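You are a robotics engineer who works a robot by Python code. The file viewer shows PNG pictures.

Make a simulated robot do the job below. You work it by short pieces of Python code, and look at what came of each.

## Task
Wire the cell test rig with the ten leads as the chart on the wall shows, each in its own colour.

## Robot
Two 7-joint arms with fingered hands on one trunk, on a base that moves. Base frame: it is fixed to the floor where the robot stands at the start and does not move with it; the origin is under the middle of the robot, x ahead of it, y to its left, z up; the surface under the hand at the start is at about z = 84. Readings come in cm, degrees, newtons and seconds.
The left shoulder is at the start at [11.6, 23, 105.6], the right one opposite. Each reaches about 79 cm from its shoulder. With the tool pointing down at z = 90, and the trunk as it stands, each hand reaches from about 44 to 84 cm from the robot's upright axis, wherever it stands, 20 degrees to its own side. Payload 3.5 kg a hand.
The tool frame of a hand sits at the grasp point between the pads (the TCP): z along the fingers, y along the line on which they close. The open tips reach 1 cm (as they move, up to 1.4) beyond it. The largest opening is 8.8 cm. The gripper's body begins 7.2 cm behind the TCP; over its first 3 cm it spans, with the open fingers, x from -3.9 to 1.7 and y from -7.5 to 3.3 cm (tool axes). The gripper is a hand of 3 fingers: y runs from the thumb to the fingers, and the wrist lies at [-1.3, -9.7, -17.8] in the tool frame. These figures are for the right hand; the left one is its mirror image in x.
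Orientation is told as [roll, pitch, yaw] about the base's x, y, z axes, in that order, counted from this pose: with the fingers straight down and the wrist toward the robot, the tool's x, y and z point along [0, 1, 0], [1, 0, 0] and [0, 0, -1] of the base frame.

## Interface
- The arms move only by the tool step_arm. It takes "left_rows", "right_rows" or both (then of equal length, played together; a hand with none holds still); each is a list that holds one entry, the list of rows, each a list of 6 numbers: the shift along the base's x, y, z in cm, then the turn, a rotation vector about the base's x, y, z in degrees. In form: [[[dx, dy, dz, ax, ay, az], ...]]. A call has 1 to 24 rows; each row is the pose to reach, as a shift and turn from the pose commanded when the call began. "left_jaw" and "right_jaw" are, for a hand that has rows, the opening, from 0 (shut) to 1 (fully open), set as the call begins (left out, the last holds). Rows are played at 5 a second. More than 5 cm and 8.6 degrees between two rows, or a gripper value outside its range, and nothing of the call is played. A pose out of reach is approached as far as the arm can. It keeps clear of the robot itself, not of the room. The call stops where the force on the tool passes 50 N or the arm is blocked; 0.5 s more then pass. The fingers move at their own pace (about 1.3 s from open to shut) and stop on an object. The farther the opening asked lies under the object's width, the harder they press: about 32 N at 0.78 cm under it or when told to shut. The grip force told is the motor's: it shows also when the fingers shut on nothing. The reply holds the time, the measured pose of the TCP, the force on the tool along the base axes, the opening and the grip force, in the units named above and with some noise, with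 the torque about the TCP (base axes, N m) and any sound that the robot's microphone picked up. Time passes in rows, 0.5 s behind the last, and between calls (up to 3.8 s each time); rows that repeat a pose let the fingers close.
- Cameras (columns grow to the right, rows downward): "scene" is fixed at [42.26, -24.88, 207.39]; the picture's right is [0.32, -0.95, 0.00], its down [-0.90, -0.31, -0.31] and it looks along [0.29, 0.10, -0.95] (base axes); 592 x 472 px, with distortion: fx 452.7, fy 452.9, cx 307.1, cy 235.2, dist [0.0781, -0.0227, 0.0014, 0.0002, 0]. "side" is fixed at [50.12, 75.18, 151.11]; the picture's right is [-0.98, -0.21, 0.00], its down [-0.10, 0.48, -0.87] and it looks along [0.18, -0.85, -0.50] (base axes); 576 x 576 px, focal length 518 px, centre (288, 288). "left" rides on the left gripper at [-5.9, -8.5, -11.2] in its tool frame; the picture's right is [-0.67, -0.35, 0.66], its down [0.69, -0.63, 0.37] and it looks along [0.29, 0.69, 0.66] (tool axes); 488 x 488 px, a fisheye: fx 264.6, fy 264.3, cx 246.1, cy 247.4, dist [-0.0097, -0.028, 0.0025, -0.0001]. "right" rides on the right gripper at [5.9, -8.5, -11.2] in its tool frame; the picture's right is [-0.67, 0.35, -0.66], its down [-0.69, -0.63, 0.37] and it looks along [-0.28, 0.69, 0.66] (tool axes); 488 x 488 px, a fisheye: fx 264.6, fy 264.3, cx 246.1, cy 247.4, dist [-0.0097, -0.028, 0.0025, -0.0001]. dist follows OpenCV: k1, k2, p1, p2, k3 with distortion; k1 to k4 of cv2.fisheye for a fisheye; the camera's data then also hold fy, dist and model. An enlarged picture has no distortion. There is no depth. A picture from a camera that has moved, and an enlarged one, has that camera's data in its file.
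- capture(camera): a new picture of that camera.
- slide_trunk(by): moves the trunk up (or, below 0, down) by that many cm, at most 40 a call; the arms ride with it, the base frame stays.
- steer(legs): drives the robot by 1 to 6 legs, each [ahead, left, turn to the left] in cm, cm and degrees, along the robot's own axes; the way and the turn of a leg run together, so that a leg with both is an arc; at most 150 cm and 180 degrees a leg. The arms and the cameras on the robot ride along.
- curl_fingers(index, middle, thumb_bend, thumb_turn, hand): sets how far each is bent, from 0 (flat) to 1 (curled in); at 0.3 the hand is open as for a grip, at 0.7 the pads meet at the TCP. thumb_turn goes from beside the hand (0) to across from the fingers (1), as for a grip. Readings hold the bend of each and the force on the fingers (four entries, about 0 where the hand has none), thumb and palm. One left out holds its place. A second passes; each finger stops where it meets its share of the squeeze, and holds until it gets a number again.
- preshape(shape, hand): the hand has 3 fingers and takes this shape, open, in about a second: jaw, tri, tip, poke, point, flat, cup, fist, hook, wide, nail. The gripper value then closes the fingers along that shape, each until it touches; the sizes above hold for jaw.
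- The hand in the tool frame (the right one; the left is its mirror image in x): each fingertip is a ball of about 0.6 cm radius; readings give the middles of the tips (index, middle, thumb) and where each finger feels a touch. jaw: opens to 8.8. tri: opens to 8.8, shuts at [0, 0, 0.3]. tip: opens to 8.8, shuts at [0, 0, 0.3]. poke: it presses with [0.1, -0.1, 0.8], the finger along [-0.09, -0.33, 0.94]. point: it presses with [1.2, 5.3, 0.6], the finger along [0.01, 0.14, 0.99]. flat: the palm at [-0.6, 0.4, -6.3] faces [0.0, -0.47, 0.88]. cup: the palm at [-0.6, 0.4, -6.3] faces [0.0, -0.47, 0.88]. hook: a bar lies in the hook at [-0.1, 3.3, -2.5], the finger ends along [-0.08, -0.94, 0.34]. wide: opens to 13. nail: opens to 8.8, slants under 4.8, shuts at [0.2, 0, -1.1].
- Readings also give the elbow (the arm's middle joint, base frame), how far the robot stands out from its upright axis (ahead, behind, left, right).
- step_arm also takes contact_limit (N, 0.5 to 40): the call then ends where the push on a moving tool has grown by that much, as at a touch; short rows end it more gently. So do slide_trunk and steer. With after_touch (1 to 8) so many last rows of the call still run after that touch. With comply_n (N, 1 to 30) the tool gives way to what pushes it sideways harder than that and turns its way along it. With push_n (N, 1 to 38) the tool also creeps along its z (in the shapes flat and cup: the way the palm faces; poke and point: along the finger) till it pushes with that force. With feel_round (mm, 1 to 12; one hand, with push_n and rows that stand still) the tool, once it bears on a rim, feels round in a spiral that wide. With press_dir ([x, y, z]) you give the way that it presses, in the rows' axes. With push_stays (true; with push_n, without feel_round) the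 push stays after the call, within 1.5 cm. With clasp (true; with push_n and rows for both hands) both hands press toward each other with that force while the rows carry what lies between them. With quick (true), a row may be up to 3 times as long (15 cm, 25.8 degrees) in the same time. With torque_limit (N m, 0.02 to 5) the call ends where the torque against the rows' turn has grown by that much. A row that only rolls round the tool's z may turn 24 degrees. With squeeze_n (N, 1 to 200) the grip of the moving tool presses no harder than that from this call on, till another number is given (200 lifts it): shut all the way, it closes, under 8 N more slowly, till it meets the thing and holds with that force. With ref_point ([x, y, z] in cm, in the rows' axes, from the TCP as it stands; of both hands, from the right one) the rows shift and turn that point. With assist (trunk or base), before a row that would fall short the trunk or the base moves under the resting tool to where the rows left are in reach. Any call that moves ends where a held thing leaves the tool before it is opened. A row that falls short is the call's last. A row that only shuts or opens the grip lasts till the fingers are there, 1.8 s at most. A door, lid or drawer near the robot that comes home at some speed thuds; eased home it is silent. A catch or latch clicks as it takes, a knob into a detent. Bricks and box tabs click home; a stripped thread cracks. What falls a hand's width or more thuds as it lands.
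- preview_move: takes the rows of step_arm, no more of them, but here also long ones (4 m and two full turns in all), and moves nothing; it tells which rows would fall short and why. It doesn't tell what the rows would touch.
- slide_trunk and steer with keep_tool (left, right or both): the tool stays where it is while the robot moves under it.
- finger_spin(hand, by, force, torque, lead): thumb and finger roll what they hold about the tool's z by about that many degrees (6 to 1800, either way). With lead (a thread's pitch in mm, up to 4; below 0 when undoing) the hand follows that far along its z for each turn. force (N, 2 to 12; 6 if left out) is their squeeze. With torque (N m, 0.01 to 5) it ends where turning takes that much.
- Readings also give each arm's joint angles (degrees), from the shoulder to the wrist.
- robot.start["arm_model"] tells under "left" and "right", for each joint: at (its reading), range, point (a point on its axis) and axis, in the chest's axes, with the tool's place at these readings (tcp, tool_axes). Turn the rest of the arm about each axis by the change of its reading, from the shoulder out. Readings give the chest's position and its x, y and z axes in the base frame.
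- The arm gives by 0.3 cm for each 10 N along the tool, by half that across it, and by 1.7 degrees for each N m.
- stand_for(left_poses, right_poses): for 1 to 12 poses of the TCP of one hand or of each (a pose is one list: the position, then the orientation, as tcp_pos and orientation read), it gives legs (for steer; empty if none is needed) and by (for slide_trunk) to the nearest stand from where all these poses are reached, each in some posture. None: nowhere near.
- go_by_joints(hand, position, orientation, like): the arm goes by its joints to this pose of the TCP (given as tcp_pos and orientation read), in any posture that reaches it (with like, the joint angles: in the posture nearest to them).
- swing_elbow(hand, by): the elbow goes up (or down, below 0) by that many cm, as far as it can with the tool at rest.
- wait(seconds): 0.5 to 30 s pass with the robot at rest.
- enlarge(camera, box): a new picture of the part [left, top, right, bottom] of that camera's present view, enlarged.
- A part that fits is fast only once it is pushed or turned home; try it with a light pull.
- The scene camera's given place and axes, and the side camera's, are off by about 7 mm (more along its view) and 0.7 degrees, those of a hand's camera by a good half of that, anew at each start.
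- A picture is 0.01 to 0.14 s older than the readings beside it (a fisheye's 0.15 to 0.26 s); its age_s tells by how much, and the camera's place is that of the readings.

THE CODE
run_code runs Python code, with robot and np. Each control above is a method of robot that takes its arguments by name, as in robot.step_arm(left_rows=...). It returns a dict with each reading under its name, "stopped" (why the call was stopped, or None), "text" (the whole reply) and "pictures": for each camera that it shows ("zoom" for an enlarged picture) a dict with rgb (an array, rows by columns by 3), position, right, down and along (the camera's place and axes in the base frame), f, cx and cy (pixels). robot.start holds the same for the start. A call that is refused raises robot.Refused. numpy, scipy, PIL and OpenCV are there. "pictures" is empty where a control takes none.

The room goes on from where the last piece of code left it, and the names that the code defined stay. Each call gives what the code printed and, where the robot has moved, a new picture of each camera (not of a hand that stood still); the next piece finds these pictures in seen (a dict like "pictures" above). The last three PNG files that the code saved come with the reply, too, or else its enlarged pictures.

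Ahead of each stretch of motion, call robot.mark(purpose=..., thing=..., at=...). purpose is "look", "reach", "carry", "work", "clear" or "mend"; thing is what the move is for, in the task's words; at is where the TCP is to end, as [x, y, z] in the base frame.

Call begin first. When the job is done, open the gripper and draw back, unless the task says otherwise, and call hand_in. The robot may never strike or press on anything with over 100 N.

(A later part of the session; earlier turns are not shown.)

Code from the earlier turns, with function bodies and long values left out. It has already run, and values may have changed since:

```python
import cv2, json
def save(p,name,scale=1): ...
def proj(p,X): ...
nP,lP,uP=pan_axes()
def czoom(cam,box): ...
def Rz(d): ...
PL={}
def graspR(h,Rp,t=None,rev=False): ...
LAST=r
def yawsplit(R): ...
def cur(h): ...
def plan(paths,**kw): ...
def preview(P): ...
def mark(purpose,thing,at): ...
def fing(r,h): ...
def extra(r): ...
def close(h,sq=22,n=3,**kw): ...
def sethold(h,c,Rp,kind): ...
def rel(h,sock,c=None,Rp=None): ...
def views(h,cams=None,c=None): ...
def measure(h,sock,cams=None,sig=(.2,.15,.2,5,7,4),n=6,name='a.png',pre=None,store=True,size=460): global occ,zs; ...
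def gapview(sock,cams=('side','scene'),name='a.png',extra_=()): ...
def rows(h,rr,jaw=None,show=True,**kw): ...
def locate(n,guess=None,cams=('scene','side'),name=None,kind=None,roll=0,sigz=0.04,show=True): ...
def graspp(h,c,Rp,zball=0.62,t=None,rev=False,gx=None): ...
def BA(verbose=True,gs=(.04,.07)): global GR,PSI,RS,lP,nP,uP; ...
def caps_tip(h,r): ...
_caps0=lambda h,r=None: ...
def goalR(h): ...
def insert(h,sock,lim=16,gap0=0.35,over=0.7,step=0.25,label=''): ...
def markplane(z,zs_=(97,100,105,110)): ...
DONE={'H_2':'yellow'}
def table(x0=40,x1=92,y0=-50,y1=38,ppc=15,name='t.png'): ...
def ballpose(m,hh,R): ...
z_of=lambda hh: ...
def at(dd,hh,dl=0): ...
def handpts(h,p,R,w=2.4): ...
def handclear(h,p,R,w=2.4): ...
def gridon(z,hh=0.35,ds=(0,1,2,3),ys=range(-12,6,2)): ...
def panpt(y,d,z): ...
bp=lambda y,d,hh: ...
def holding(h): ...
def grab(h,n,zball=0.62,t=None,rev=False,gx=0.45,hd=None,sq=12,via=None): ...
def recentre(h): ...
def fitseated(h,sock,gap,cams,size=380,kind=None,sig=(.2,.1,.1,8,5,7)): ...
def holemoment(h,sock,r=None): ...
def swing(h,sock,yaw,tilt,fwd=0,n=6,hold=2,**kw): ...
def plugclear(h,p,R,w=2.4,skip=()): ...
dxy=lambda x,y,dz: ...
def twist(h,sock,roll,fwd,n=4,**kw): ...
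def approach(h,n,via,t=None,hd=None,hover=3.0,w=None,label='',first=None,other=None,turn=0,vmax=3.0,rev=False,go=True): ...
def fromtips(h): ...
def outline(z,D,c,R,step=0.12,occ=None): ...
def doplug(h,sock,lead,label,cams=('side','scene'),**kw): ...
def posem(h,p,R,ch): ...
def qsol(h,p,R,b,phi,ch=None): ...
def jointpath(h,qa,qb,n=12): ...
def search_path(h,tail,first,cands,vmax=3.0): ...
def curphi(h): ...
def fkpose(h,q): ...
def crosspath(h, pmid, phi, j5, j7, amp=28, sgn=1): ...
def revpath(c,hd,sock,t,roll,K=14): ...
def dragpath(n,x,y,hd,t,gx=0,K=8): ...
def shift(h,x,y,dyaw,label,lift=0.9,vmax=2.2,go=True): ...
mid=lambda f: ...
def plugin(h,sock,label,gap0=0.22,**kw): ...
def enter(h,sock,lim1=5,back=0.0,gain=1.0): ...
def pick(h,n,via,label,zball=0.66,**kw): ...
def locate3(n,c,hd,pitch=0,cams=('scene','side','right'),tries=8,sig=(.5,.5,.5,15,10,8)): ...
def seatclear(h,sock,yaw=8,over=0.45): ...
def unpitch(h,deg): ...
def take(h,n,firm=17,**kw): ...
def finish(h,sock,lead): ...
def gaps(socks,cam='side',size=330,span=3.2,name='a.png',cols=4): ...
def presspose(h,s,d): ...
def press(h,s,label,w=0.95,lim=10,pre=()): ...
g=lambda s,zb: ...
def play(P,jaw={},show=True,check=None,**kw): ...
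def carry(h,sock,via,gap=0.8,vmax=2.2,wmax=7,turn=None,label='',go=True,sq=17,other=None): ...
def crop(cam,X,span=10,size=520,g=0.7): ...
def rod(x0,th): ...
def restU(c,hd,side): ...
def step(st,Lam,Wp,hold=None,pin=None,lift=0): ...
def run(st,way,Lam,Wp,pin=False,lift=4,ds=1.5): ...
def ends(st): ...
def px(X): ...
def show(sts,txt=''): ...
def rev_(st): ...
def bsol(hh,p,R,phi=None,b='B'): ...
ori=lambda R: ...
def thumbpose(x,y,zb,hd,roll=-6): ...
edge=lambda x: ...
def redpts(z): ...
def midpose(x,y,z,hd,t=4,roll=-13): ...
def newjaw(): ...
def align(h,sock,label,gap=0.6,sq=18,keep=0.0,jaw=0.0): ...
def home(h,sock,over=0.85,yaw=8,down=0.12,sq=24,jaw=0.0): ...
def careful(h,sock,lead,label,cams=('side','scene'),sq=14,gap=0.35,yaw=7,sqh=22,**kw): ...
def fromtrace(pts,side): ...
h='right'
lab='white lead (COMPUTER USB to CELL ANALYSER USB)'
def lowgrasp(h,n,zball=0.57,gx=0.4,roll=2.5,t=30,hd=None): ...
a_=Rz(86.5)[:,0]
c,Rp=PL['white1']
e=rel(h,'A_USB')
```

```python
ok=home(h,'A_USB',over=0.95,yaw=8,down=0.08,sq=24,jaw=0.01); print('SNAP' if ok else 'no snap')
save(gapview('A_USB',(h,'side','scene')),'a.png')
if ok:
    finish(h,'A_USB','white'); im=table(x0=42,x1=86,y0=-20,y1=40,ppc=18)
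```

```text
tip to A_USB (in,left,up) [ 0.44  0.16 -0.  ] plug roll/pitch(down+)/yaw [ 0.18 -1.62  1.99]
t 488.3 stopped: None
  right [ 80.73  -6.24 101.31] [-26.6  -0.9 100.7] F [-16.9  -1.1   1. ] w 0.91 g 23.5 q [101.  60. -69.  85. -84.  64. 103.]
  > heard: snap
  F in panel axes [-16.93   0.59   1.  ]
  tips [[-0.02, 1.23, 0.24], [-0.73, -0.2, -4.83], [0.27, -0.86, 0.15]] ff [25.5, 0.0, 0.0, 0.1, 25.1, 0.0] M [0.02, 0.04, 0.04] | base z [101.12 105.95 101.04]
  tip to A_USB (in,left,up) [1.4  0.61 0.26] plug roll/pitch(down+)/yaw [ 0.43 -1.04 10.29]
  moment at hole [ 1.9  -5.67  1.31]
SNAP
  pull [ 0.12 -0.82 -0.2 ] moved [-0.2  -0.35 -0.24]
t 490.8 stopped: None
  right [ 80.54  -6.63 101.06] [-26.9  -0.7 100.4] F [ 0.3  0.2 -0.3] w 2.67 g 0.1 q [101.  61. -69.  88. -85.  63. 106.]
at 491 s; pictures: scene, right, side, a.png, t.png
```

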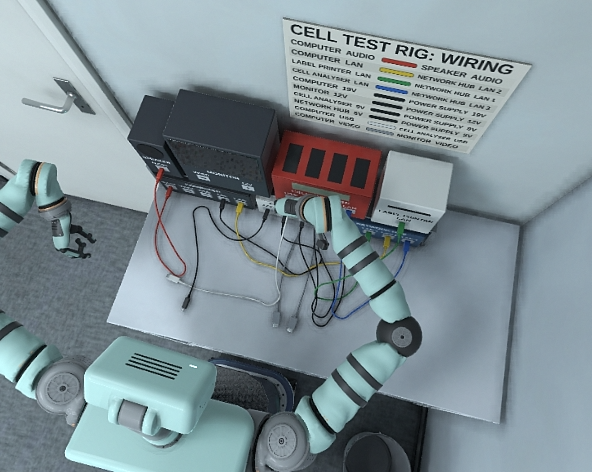

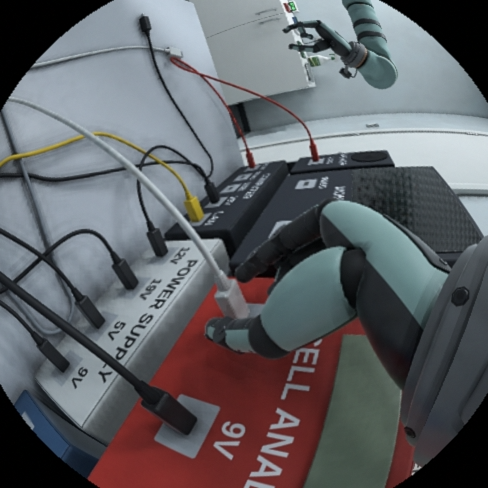

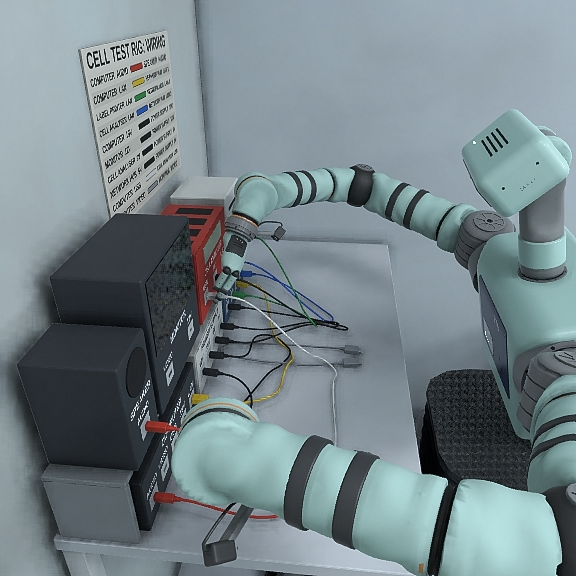

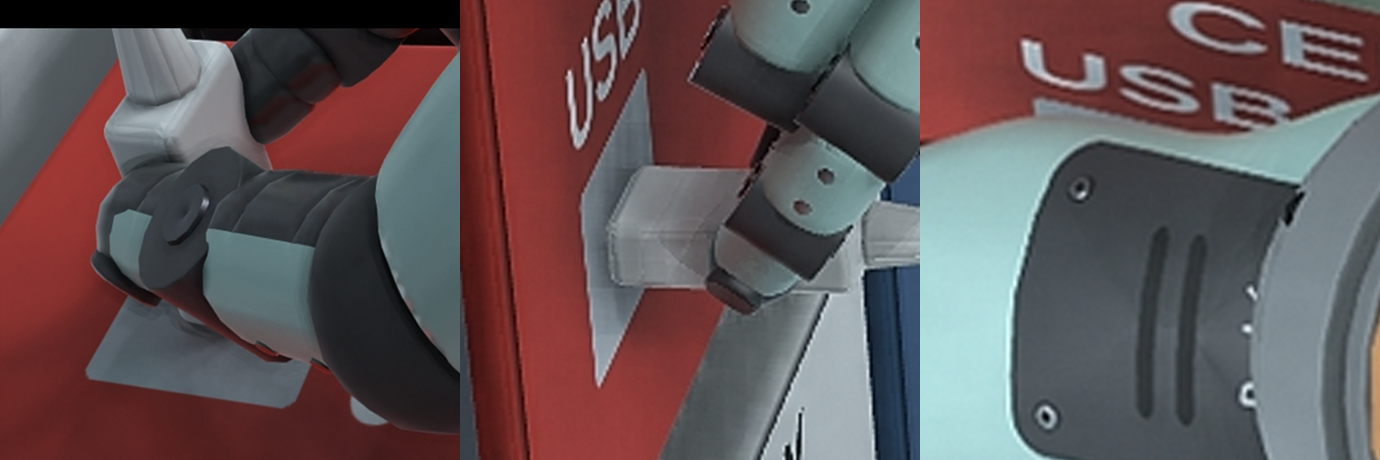

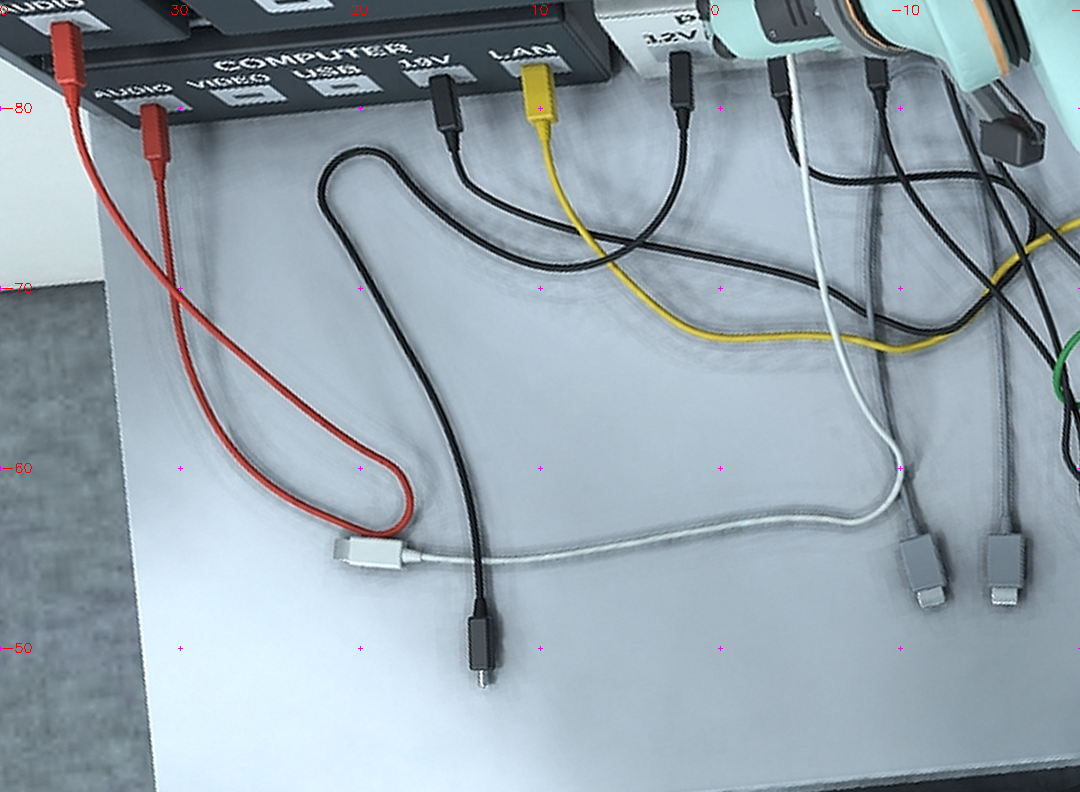

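```python
h='left'; lab='black lead (MONITOR 12V to POWER SUPPLY 12V)'
save(locate('kA1',guess=(50.2,13.2,182),cams=('scene',),sigz=0.01),'b.png')
pr0,Rr0=cur('right'); oth={'right':[(pr0-Rr0[:,2]*3-nP*1.0,Rr0),(np.array([70,-14,106.]),graspR('right',Rz(20),30)),(np.array([64,-24,105.]),graspR('right',Rz(35),30))]}
if approach(h,'kA1',via=[((51,22,96),0.6)],first=[],label=lab,w=2.3,turn=-1,other=oth,vmax=2.8):
    old=PL['kA1']; save(locate('kA1',cams=('scene','side'),sigz=0.02),'c.png'); print(old[0],LAST['left_elbow']); 
```

```text
kA1 [50.21 13.1  84.78] [   1.07    0.17 -176.59] 0.55 d panel [30.33]
16 every row is in reach | clear 9.9 8.7 at grasp 16.5 9.0
t 495.0 stopped: None
  left [50.69 12.72 88.19] [30.1 -0.2 93.7] F [ 0.3  0.2 -0.1] w 2.35 g 0.1 q [ 113.   42.  -97.  112. -110.  136.  -64.]
  right [ 63.91 -24.   104.84] [-30.3  -0.4 124.8] F [ 0.1 -0.3  0.5] w 2.67 g 0.0 q [ 85. 104. -55. 114. -55.  80.  58.]
kA1 [50.23 13.14 84.75] [  -1.36    1.43 -178.28] 0.65 d panel [30.31]
[50.21 13.1  84.78] [53.68, 30.01, 115.17]
at 495 s; pictures: scene, right, left, side, b.png, c.png
```

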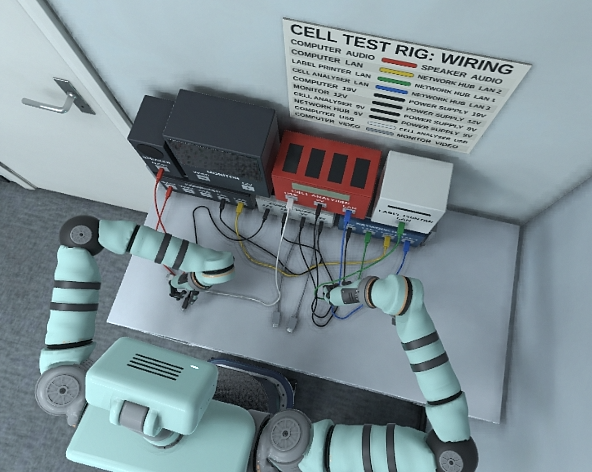

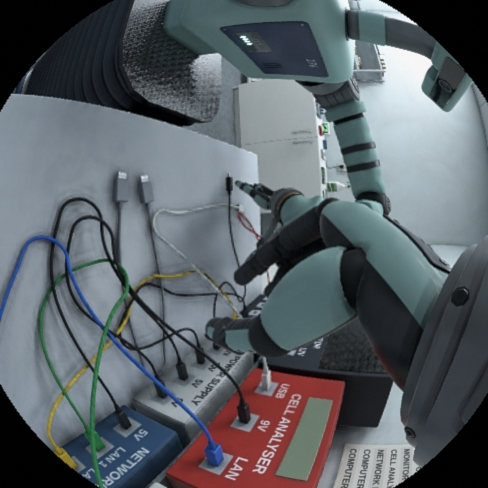

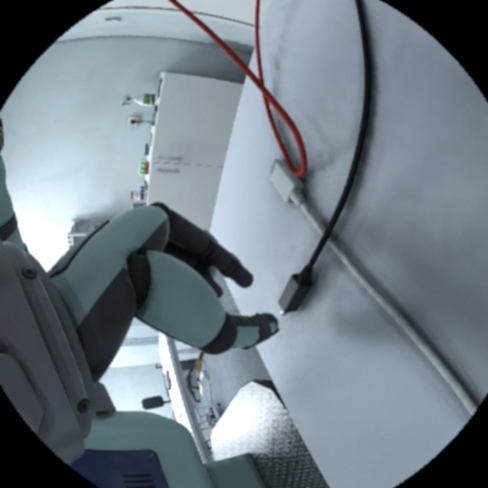

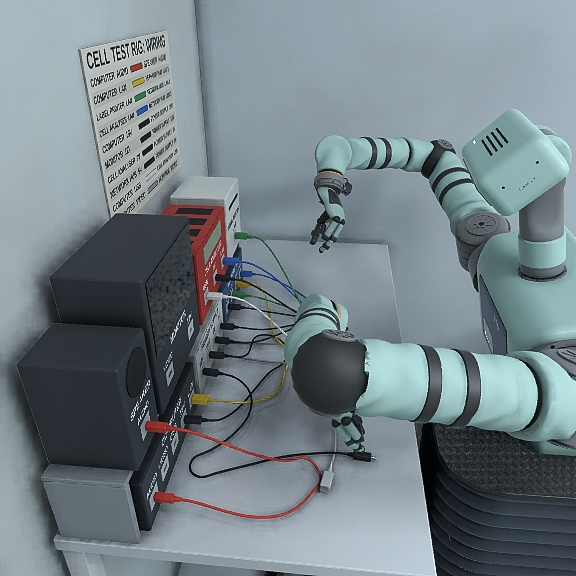

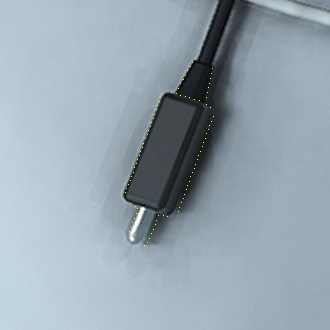

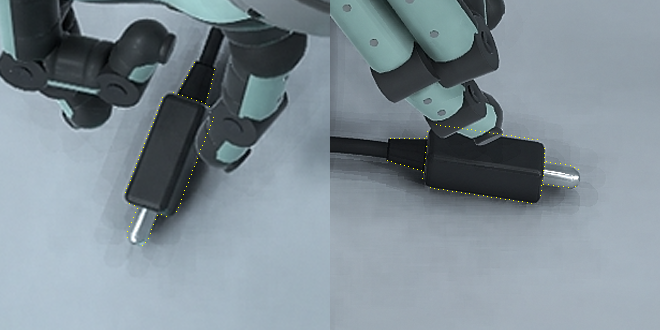

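```python
if take(h,'kA1',zball=0.72,gx=0.4,firm=15,sq=11):
    if carry(h,'M_12',via=[((52.5,8,91),0.12),((60,1.5,98),0.42),((70.5,2.5,102),0.82)],label=lab,sq=15,turn=1,vmax=2.0):
        print(LAST['left_elbow']); fromtips(h); measure(h,'M_12',cams=['side','scene'],size=420,sig=(.3,.15,.2,4,6,5),n=8); save(gapview('M_12',(h,'side','scene','right')),'c.png'); print(seatclear(h,'M_12'))
```

```text
t 496.9 stopped: None
  left [50.73 13.28 85.12] [30.2  0.  91.5] F [ 0.  -0.5 -0.3] w 2.35 g 0.1 q [ 110.   40.  -99.  112. -113.  133.  -63.]
  tips [[-0.02, 1.83, 0.37], [0.79, -0.44, -4.02], [-0.01, -1.84, 0.18]] ff [0.0, 0.0, 0.0, 0.1, 0.1, 0.0] M [0.0, -0.04, 0.01] | base z [84.79 88.99 84.96]
  off by [ 0.04 -0.13  0.02]
t 498.4 stopped: None
  left [50.72 13.27 85.14] [30.2  0.  91.5] F [-0.6 -0.5  0.7] w 0.96 g 5.1 q [ 110.   40.  -99.  112. -113.  133.  -63.]
  tips [[-0.07, 0.79, 0.26], [0.68, -0.43, -4.45], [0.01, -1.34, 0.17]] ff [4.2, 0.1, 0.0, 0.0, 4.2, 0.1] M [-0.01, 0.01, 0.0] | base z [84.88 89.33 85.  ]
  holding: True span 2.13 skew x,z [-0.08  0.09]
  holding: True span 2.01 skew x,z [-0.18  0.24]
32 every row is in reach hand clear 2.8 plugs 7.5
  midway F [0.4, -0.7, 0.0]
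  holding: True span 2.08 skew x,z [-0.12  0.33]
t 506.4 stopped: None
  left [ 77.72   4.82 101.26] [ 29.8  -5.7 -83.8] F [ 0.4 -0.3  0.3] w 0.74 g 7.0 q [  87.   47.  -45.   95. -118.   72.  126.]
  tips [[-0.17, 0.84, 0.27], [0.67, -0.16, -5.02], [-0.03, -1.17, 0.16]] ff [5.9, 0.1, 0.1, 0.1, 5.9, 0.0] M [-0.01, -0.02, -0.04] | base z [101.03 105.91 100.99]
  holding: True span 2.01 skew x,z [-0.14  0.11]
[51.68, 36.28, 105.88]
   fits [(np.float64(0.73), [-0.05, 0.18, 0.0, 2.96, -6.03, 2.21]), (np.float64(0.73), [-0.05, 0.19, 0.0, 2.91, -5.99, 2.16]), (np.float64(0.72), [-0.05, 0.18, 0.0, 2.73, -6.0, 2.16])]
  tip to M_12 (in,left,up) [-0.88  0.1   0.48] plug roll/pitch(down+)/yaw [ 2.22 -5.69  1.07]
[2.4 0.6 0.4 8.8]
at 509 s; pictures: scene, left, side, a.png, c.png
```

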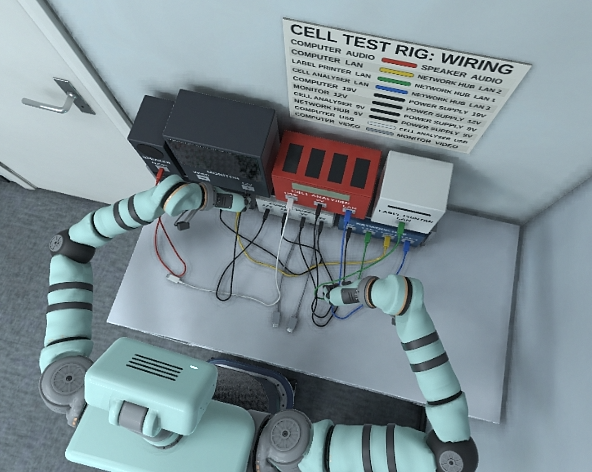

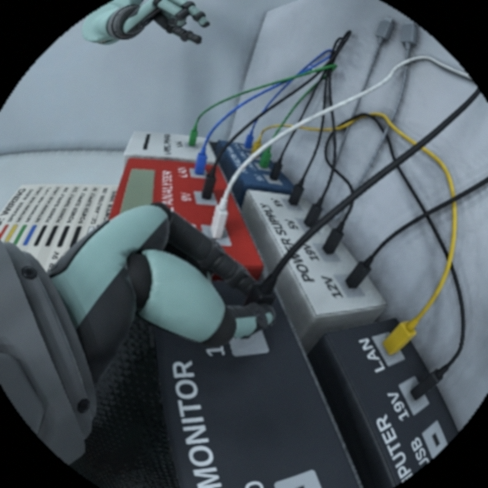

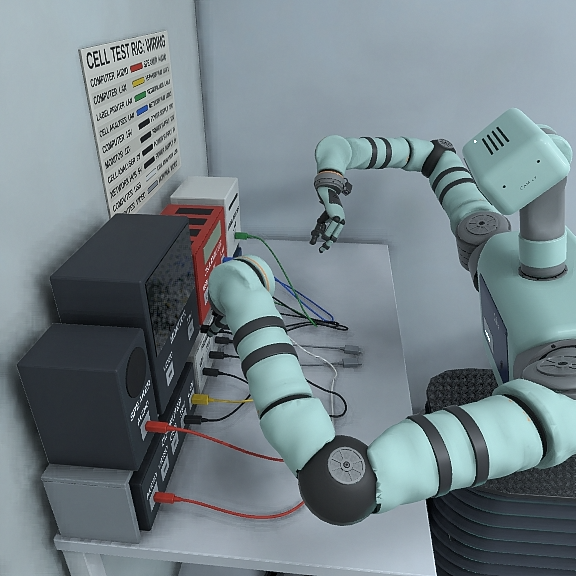

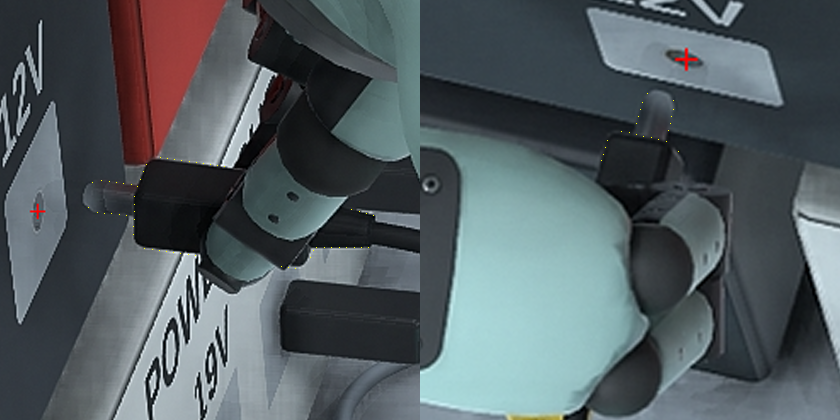

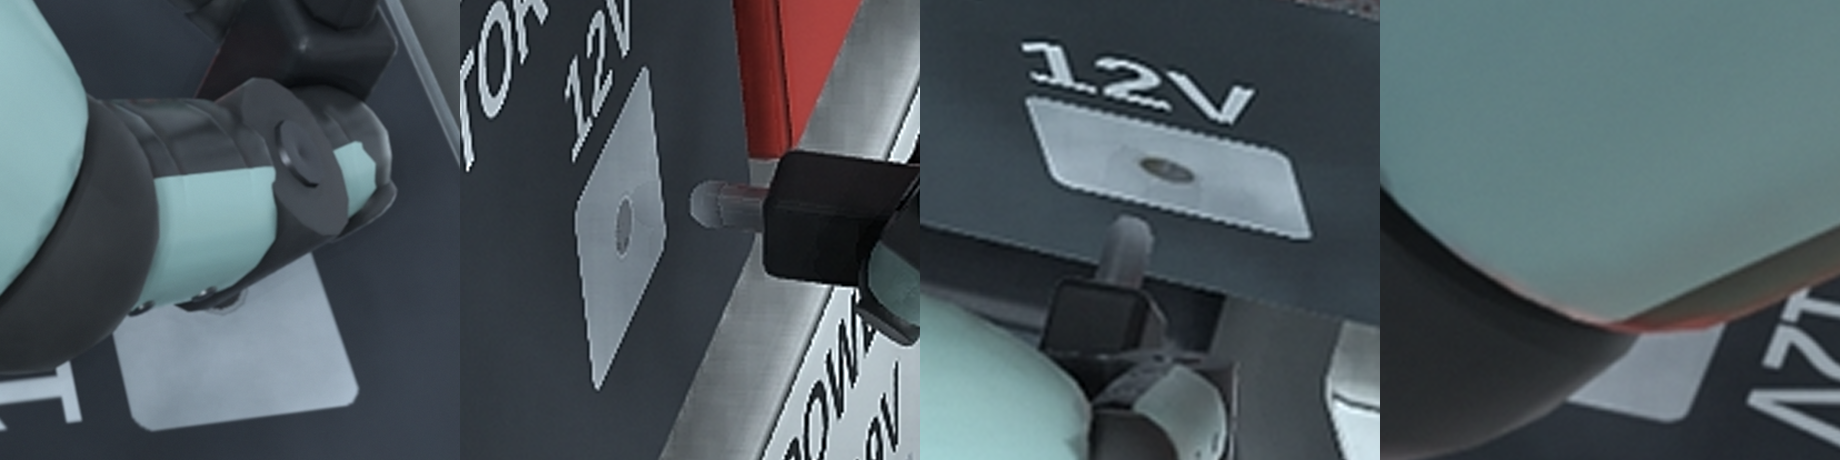

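```python
import inspect
print(h,lab)
print(cur('left'))
print(DONE.keys())
```

```text
left black lead (MONITOR 12V to POWER SUPPLY 12V)
(array([ 77.72,   4.82, 101.26]), array([[ 0.86,  0.11,  0.5 ],
       [ 0.14, -0.99, -0.03],
       [ 0.49,  0.1 , -0.86]]))
dict_keys(['H_2', 'C_19', 'P_19', 'C_LAN', 'H_1', 'H_5', 'P_5', 'P_9', 'A_9', 'H_3', 'A_LAN', 'LP', 'C_AUD', 'SPK', 'P_12', 'A_USB'])
at 509 s; pictures: none, as the robot has not moved
```

```python
h='left'
print(seatclear(h,'M_12',6))
unpitch(h,2.5)
rel(h,'M_12')
print(seatclear(h,'M_12',6))
print(LAST['left_elbow'] if 'left_elbow' in LAST else [k for k in LAST if 'elbow' in k])
ok=careful(h,'M_12','black','black lead into MONITOR 12V',sq=15,yaw=6,sqh=24)
print(ok)
```

```text
[2.4 0.8 0.9 9.2]
  tip to M_12 (in,left,up) [-0.88  0.1   0.48] plug roll/pitch(down+)/yaw [ 2.21 -3.19  1.16]
[2.8 1.3 1.5 9.5]
[51.68, 36.28, 105.88]
t 509.8 stopped: None
  left [ 78.17   4.96 100.83] [ 26.8  -5.9 -84.4] F [-0.4 -0.5 -0.3] w 0.74 g 6.5 q [  88.   46.  -45.   90. -115.   73.  122.]
  tips [[-0.17, 0.84, 0.27], [0.67, -0.16, -5.02], [-0.03, -1.17, 0.16]] ff [5.8, 0.0, 0.0, 0.0, 5.8, 0.0] M [-0.02, 0.01, -0.05] | base z [100.6  105.57 100.55]
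   fits [(np.float64(0.81), [0.09, -0.06, 0.02, 0.55, -1.76, -1.34]), (np.float64(0.81), [0.09, -0.06, 0.03, 0.58, -1.71, -1.42]), (np.float64(0.8), [0.09, -0.07, 0.02, 0.65, -1.8, -1.25])]
  tip to M_12 (in,left,up) [-0.34  0.02 -0.01] plug roll/pitch(down+)/yaw [ 2.62 -1.91 -1.14]
  tip to M_12 (in,left,up) [-0.34  0.02 -0.01] plug roll/pitch(down+)/yaw [ 2.62 -1.91 -1.14]
  tip to M_12 (in,left,up) [-0.34  0.02 -0.01] plug roll/pitch(down+)/yaw [ 2.62 -1.91 -1.14]
  tip to M_12 (in,left,up) [ 0.52 -0.01  0.1 ] plug roll/pitch(down+)/yaw [ 2.62 -1.91 -1.24]
  entry F [-2.26 -0.48 -1.  ] stopped in row 5 (left hand): the force on the tool changed by as much as was asked; the commanded pose now lies on the row's line, as far along as the tool got
  tip to M_12 (in,left,up) [ 0.52 -0.01  0.1 ] plug roll/pitch(down+)/yaw [ 2.62 -1.91 -1.24]
t 514.2 stopped: None
  left [ 79.87   5.25 100.98] [ 26.3  -5.7 -90.4] F [-12.9  -1.6   1.3] w 0.59 g 23.4 q [  89.   43.  -45.   81. -108.   76.  107.]
  > heard: snap
  F in panel axes [-13.    -0.31   1.3 ]
  tips [[-0.17, 0.84, 0.27], [0.67, -0.16, -5.02], [-0.35, -1.03, 0.18]] ff [24.9, 0.0, 0.0, 0.0, 24.4, 0.0] M [-0.04, 0.01, 0.02] | base z [100.75 105.74 100.56]
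  tip to M_12 (in,left,up) [ 1.38 -0.17  0.12] plug roll/pitch(down+)/yaw [ 2.81 -1.4  -7.2 ]
  moment at hole [-3.84 -0.93  1.85]
SNAP
  pull [-1.   -0.91  1.3 ] moved [-0.33 -0.01 -0.13]
t 517.3 stopped: None
  left [ 79.61   5.32 100.63] [ 26.5  -5.6 -90.4] F [ 0.1  0.7 -0.4] w 2.28 g 0.0 q [  89.   44.  -45.   83. -108.   75.  109.]
True
at 517 s; pictures: scene, left, side, b.png, a.png
```

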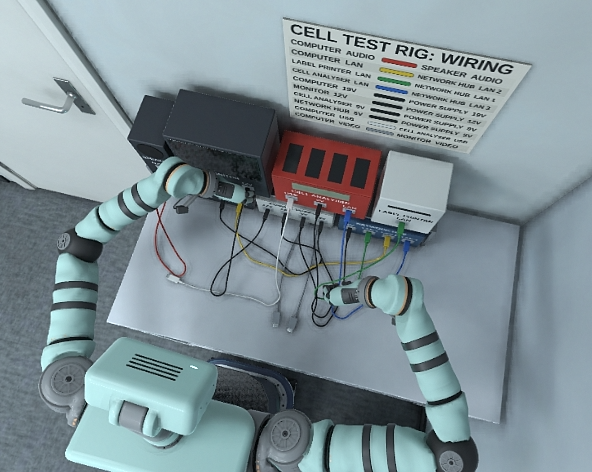

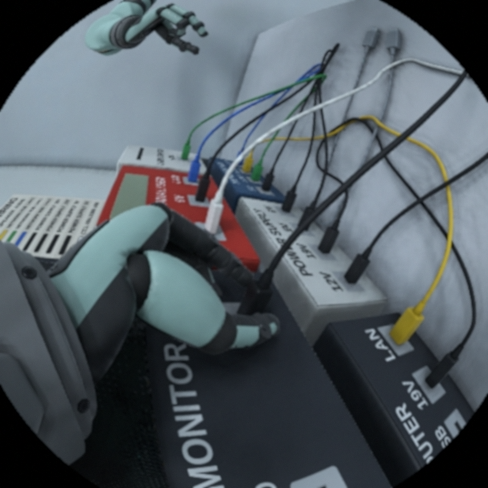

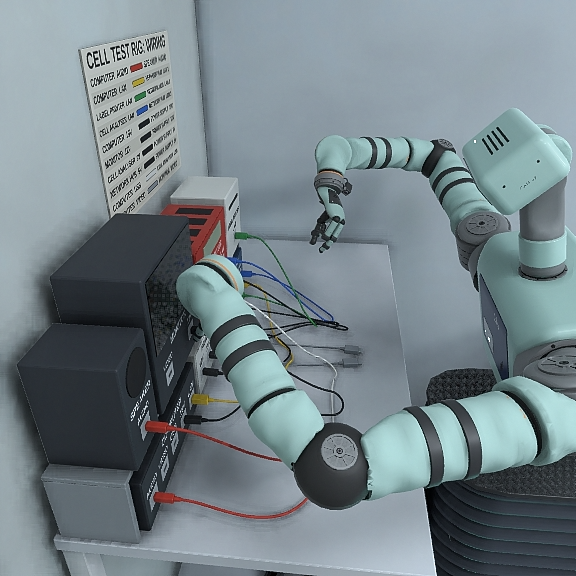

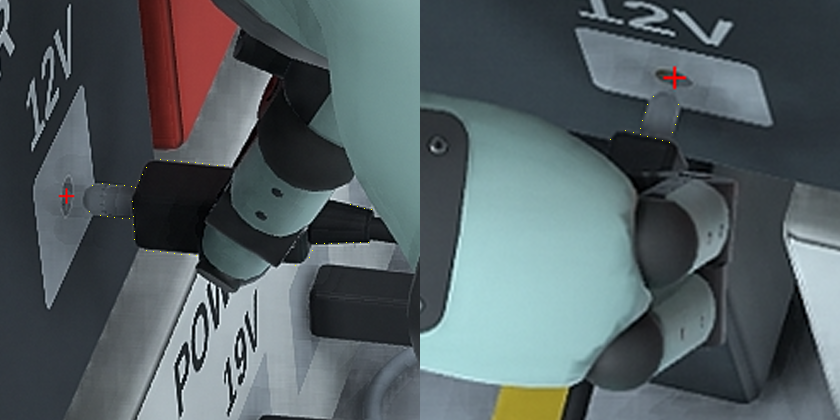

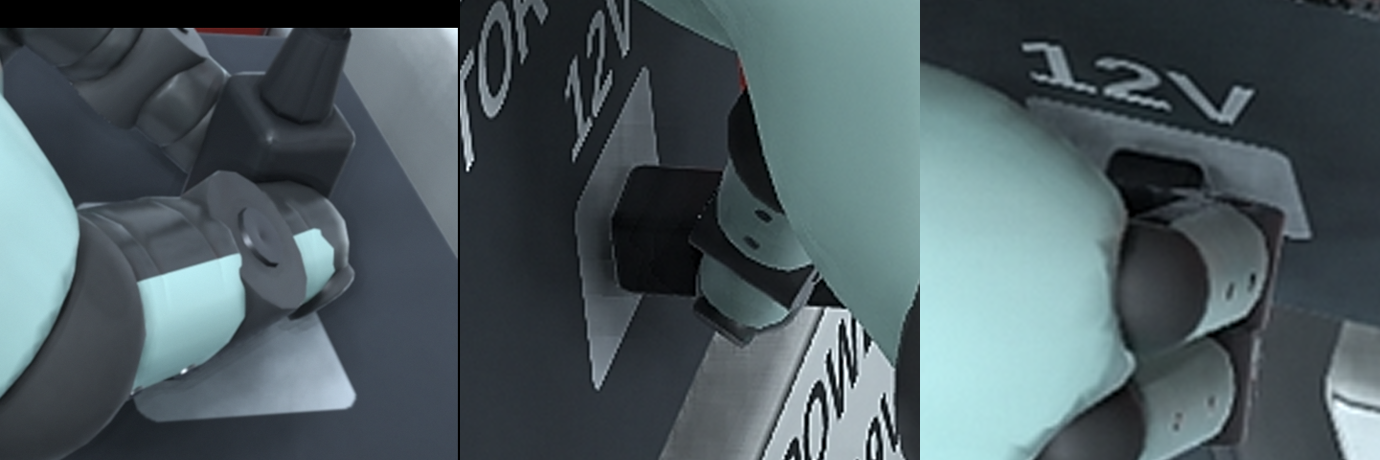

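```python
im=table(44,86,-22,36,ppc=18)
save(locate('white2',guess=(55.27,18.96,86),cams=('scene',)),'b.png')
print(cur('right'), LAST['right_elbow'])
```

```text
white2 [55.26 18.93 84.63] [-1.4   1.33 85.19] 0.76 d panel [24.73]
(array([ 63.8 , -23.94, 104.89]), array([[-0.71, -0.57,  0.41],
       [-0.49,  0.82,  0.29],
       [-0.5 ,  0.01, -0.86]])) [39.55, -53.09, 116.7]
at 517 s; pictures: t.png, b.png
```

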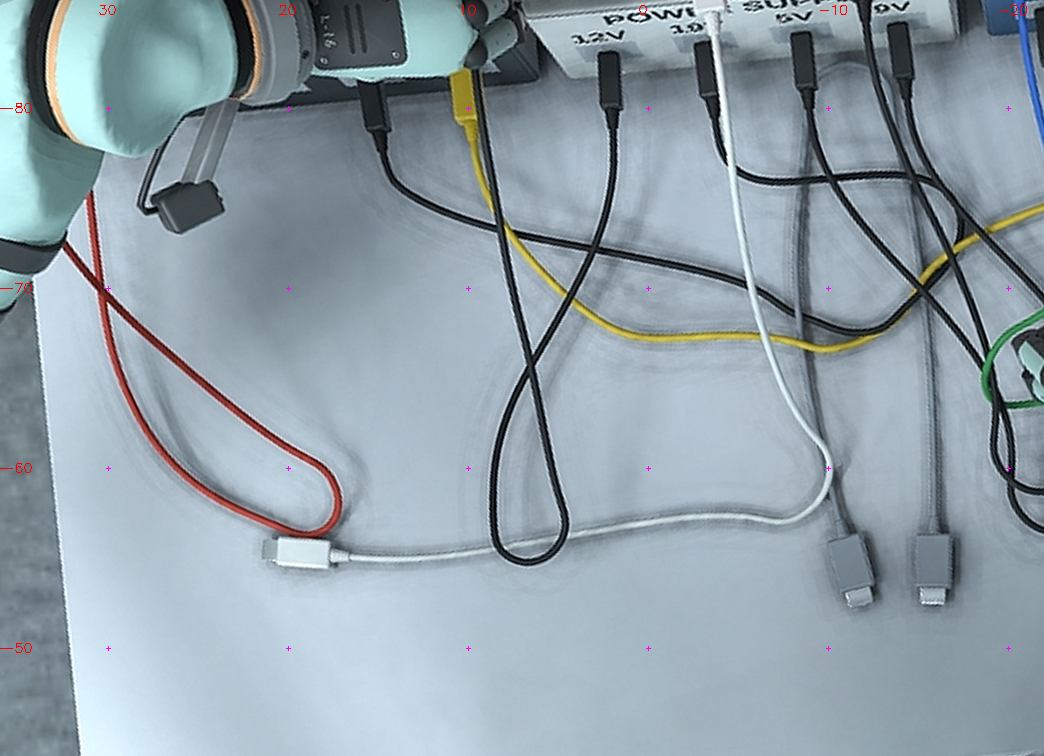

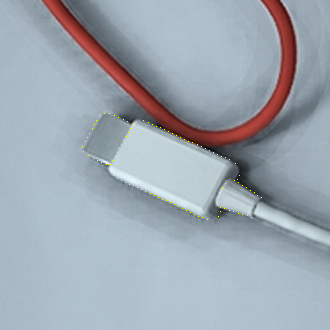

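```python
h='left'; p0,R0_=cur(h)
print(robot.start['left_tcp_pos'],robot.start['left_orientation'], yawsplit(R0_))
for tgt,dy in [((44,44,100),0),((44,44,100),30),((46,42,102),30),((48,42,104),45),((42,46,98),45)]:
    wps=[(p0-R0_[:,2]*3.2-nP*1.2,R0_,0),(np.array([70,12,110.]),Rz(dy*0.15)@R0_,dy*0.15),(np.array([58,30,110.]),Rz(dy*0.6)@R0_,dy*0.45),(np.array(tgt,float),Rz(dy)@R0_,dy*0.4)]
    P=plan({h:wps},vmax=3.2); print(tgt,dy,len(P[h]),preview(P)[:300], min(handclear(h,p,R,2.3).min() for p,R in P[h][1:]))
```

```text
[51.09, 15.15, 118.15] [0.0, 0.1, 0.0] (np.float64(-89.08038265564942), array([26.41, -5.8 ,  0.  ]))
(44, 44, 100) 0 21 every row is in reach
left fingertips at the last pose, as now bent (base frame): [[44.0, 42.1, 99.9], [42.7, 44.8, 104.0], [44.0, 45.8, 99.6]] 3.1
(44, 44, 100) 30 21 every row is in reach
left fingertips at the last pose, as now bent (base frame): [[44.9, 42.4, 99.9], [42.4, 44.0, 104.0], [43.1, 45.6, 99.6]] 3.1
(46, 42, 102) 30 20 every row is in reach
left fingertips at the last pose, as now bent (base frame): [[46.9, 40.4, 101.9], [44.4, 42.0, 106.0], [45.1, 43.6, 101.6]] 3.1
(48, 42, 104) 45 20 every row is in reach
left fingertips at the last pose, as now bent (base frame): [[49.3, 40.8, 103.9], [46.4, 41.7, 108.0], [46.7, 43.4, 103.6]] 3.0
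(42, 46, 98) 45 22 every row is in reach
left fingertips at the last pose, as now bent (base frame): [[43.3, 44.8, 97.9], [40.4, 45.7, 102.0], [40.7, 47.4, 97.6]] 3.2
at 517 s; pictures: scene, side
```

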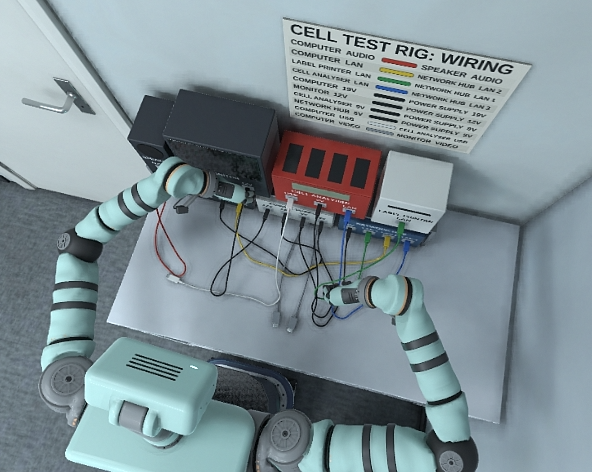

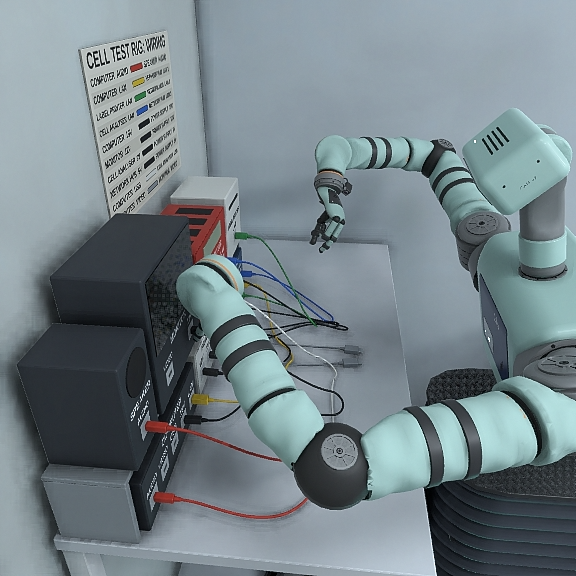

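```python
h='left'; p0,R0_=cur(h); tgt=(45,43,101); dy=30
wps=[(p0-R0_[:,2]*3.2-nP*1.2,R0_,0),(np.array([70,12,110.]),Rz(dy*0.15)@R0_,dy*0.15),(np.array([58,30,110.]),Rz(dy*0.6)@R0_,dy*0.45),(np.array(tgt,float),Rz(dy)@R0_,dy*0.4)]
P=plan({h:wps},vmax=3.2); mark('clear','black lead (MONITOR 12V)',tgt); r=play(P); extra(r); print(LAST['left_elbow'])
gaps(['P_12','A_USB','M_12','C_LAN'])
im=table(44,86,-22,36,ppc=18)
```

```text
t 522.6 stopped: None
  left [ 45.01  42.91 101.08] [ 26.5  -5.8 -60.6] F [-0.6  0.1 -0.2] w 2.27 g 0.0 q [ -12.   60.   70.  127. -105.  113.   89.]
[14.51, 48.32, 95.29]
at 523 s; pictures: scene, left, side, a.png, t.png
```

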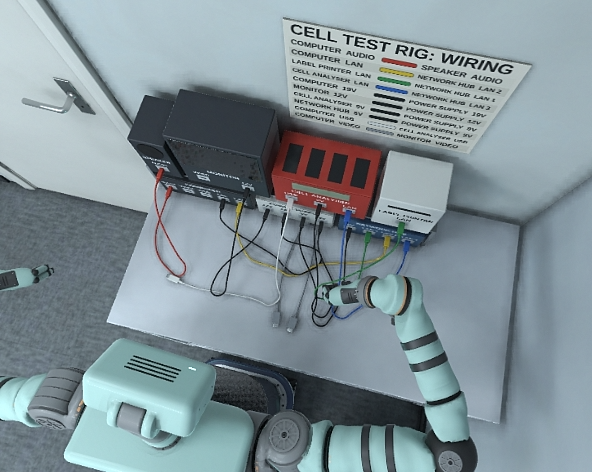

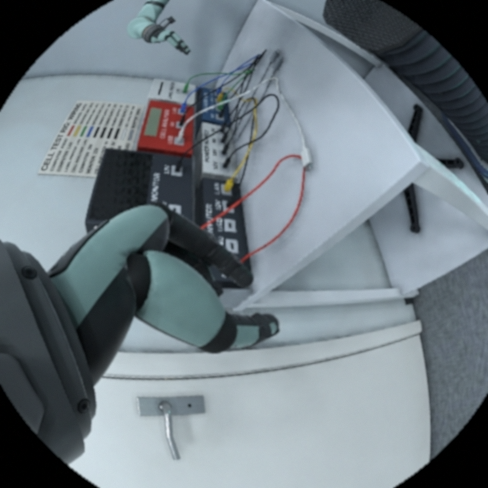

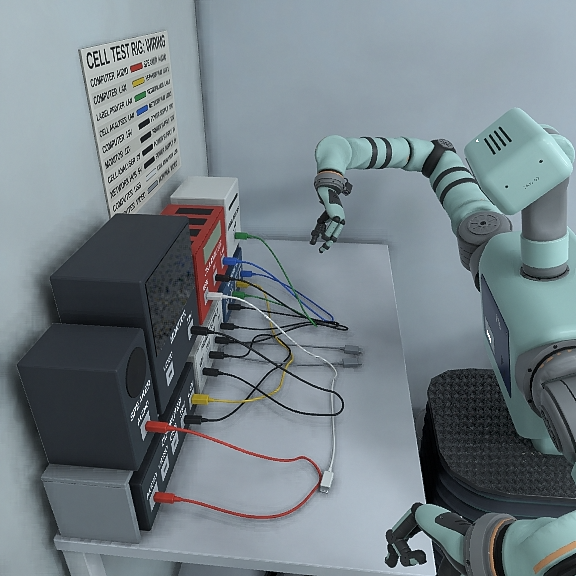

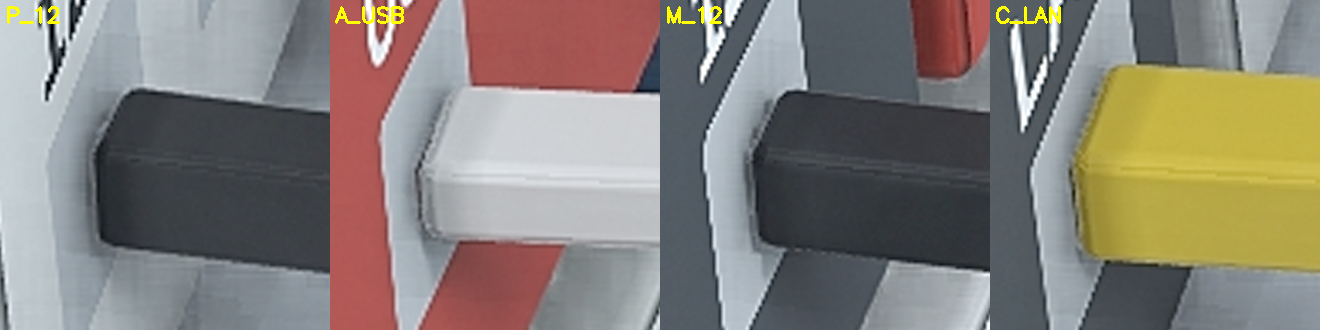

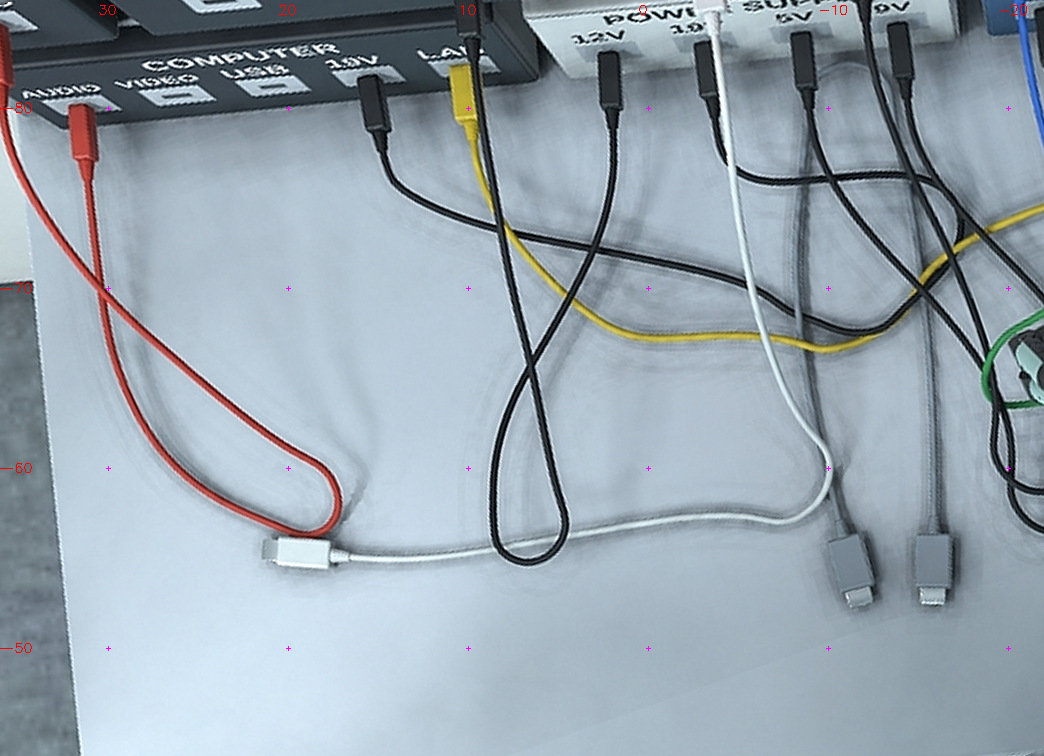

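```python
zs_side=czoom('side',[130,270,390,530]); zs_sc=czoom('scene',[140,165,310,335])
print(zs_side['rgb'].shape,zs_sc['rgb'].shape)
def gridim(z,k=2):
    im=cv2.resize(z['rgb'],None,fx=k,fy=k,interpolation=cv2.INTER_CUBIC).copy()
    for a in range(0,z['rgb'].shape[1],50):
        cv2.putText(im,str(a),(a*k,12),0,0.45,(255,0,0),1); cv2.putText(im,str(a),(0,a*k+5),0,0.45,(255,0,0),1)
        for b in range(0,z['rgb'].shape[0],50): cv2.drawMarker(im,(a*k,b*k),(255,0,255),cv2.MARKER_CROSS,5)
    return im
k=1 if zs_side['rgb'].shape[0]>700 else 2
save(gridim(zs_side,k),'a.png'); save(gridim(zs_sc,k),'b.png'); print(k)
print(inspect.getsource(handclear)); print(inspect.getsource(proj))
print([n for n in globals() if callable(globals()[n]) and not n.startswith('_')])
```

```text
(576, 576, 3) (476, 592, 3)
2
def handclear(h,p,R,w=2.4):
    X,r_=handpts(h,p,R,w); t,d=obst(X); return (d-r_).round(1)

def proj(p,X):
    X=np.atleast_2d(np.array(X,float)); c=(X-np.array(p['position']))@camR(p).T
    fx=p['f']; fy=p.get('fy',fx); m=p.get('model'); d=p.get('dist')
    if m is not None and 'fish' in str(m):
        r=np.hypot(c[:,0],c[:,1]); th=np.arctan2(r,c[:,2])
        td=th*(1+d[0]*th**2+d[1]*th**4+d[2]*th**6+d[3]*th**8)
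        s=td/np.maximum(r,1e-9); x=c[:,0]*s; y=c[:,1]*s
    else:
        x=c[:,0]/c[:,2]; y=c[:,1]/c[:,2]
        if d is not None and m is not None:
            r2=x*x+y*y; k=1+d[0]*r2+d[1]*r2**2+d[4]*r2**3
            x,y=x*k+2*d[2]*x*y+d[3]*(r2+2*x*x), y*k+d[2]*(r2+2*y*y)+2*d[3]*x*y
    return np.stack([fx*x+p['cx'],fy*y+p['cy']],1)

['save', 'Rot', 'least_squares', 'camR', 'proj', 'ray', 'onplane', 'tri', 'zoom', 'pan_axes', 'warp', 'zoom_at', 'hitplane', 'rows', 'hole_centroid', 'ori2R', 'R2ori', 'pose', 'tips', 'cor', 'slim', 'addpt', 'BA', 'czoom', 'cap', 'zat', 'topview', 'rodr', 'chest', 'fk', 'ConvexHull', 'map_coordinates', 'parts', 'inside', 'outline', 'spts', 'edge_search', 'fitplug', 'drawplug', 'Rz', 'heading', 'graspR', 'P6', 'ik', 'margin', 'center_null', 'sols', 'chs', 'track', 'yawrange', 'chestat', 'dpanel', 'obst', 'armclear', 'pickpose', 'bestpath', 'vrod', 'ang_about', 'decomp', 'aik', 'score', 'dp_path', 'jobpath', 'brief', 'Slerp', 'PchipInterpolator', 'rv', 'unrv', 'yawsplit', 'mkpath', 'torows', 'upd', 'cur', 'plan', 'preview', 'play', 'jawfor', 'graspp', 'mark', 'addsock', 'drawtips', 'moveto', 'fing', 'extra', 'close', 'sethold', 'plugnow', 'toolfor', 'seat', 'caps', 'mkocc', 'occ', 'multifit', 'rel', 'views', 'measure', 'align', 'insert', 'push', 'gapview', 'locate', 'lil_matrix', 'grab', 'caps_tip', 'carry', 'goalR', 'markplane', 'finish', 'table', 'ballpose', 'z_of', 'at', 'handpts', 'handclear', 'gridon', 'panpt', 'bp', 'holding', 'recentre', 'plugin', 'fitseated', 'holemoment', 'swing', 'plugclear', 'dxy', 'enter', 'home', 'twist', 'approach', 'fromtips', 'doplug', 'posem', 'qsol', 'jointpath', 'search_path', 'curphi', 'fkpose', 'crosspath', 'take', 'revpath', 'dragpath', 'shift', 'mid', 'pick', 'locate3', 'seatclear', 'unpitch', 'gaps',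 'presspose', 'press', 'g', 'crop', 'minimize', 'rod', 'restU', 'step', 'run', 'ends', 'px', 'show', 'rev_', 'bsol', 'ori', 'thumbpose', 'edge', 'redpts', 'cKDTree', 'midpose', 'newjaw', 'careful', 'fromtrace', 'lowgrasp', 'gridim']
at 523 s; pictures: a.png, b.png
```

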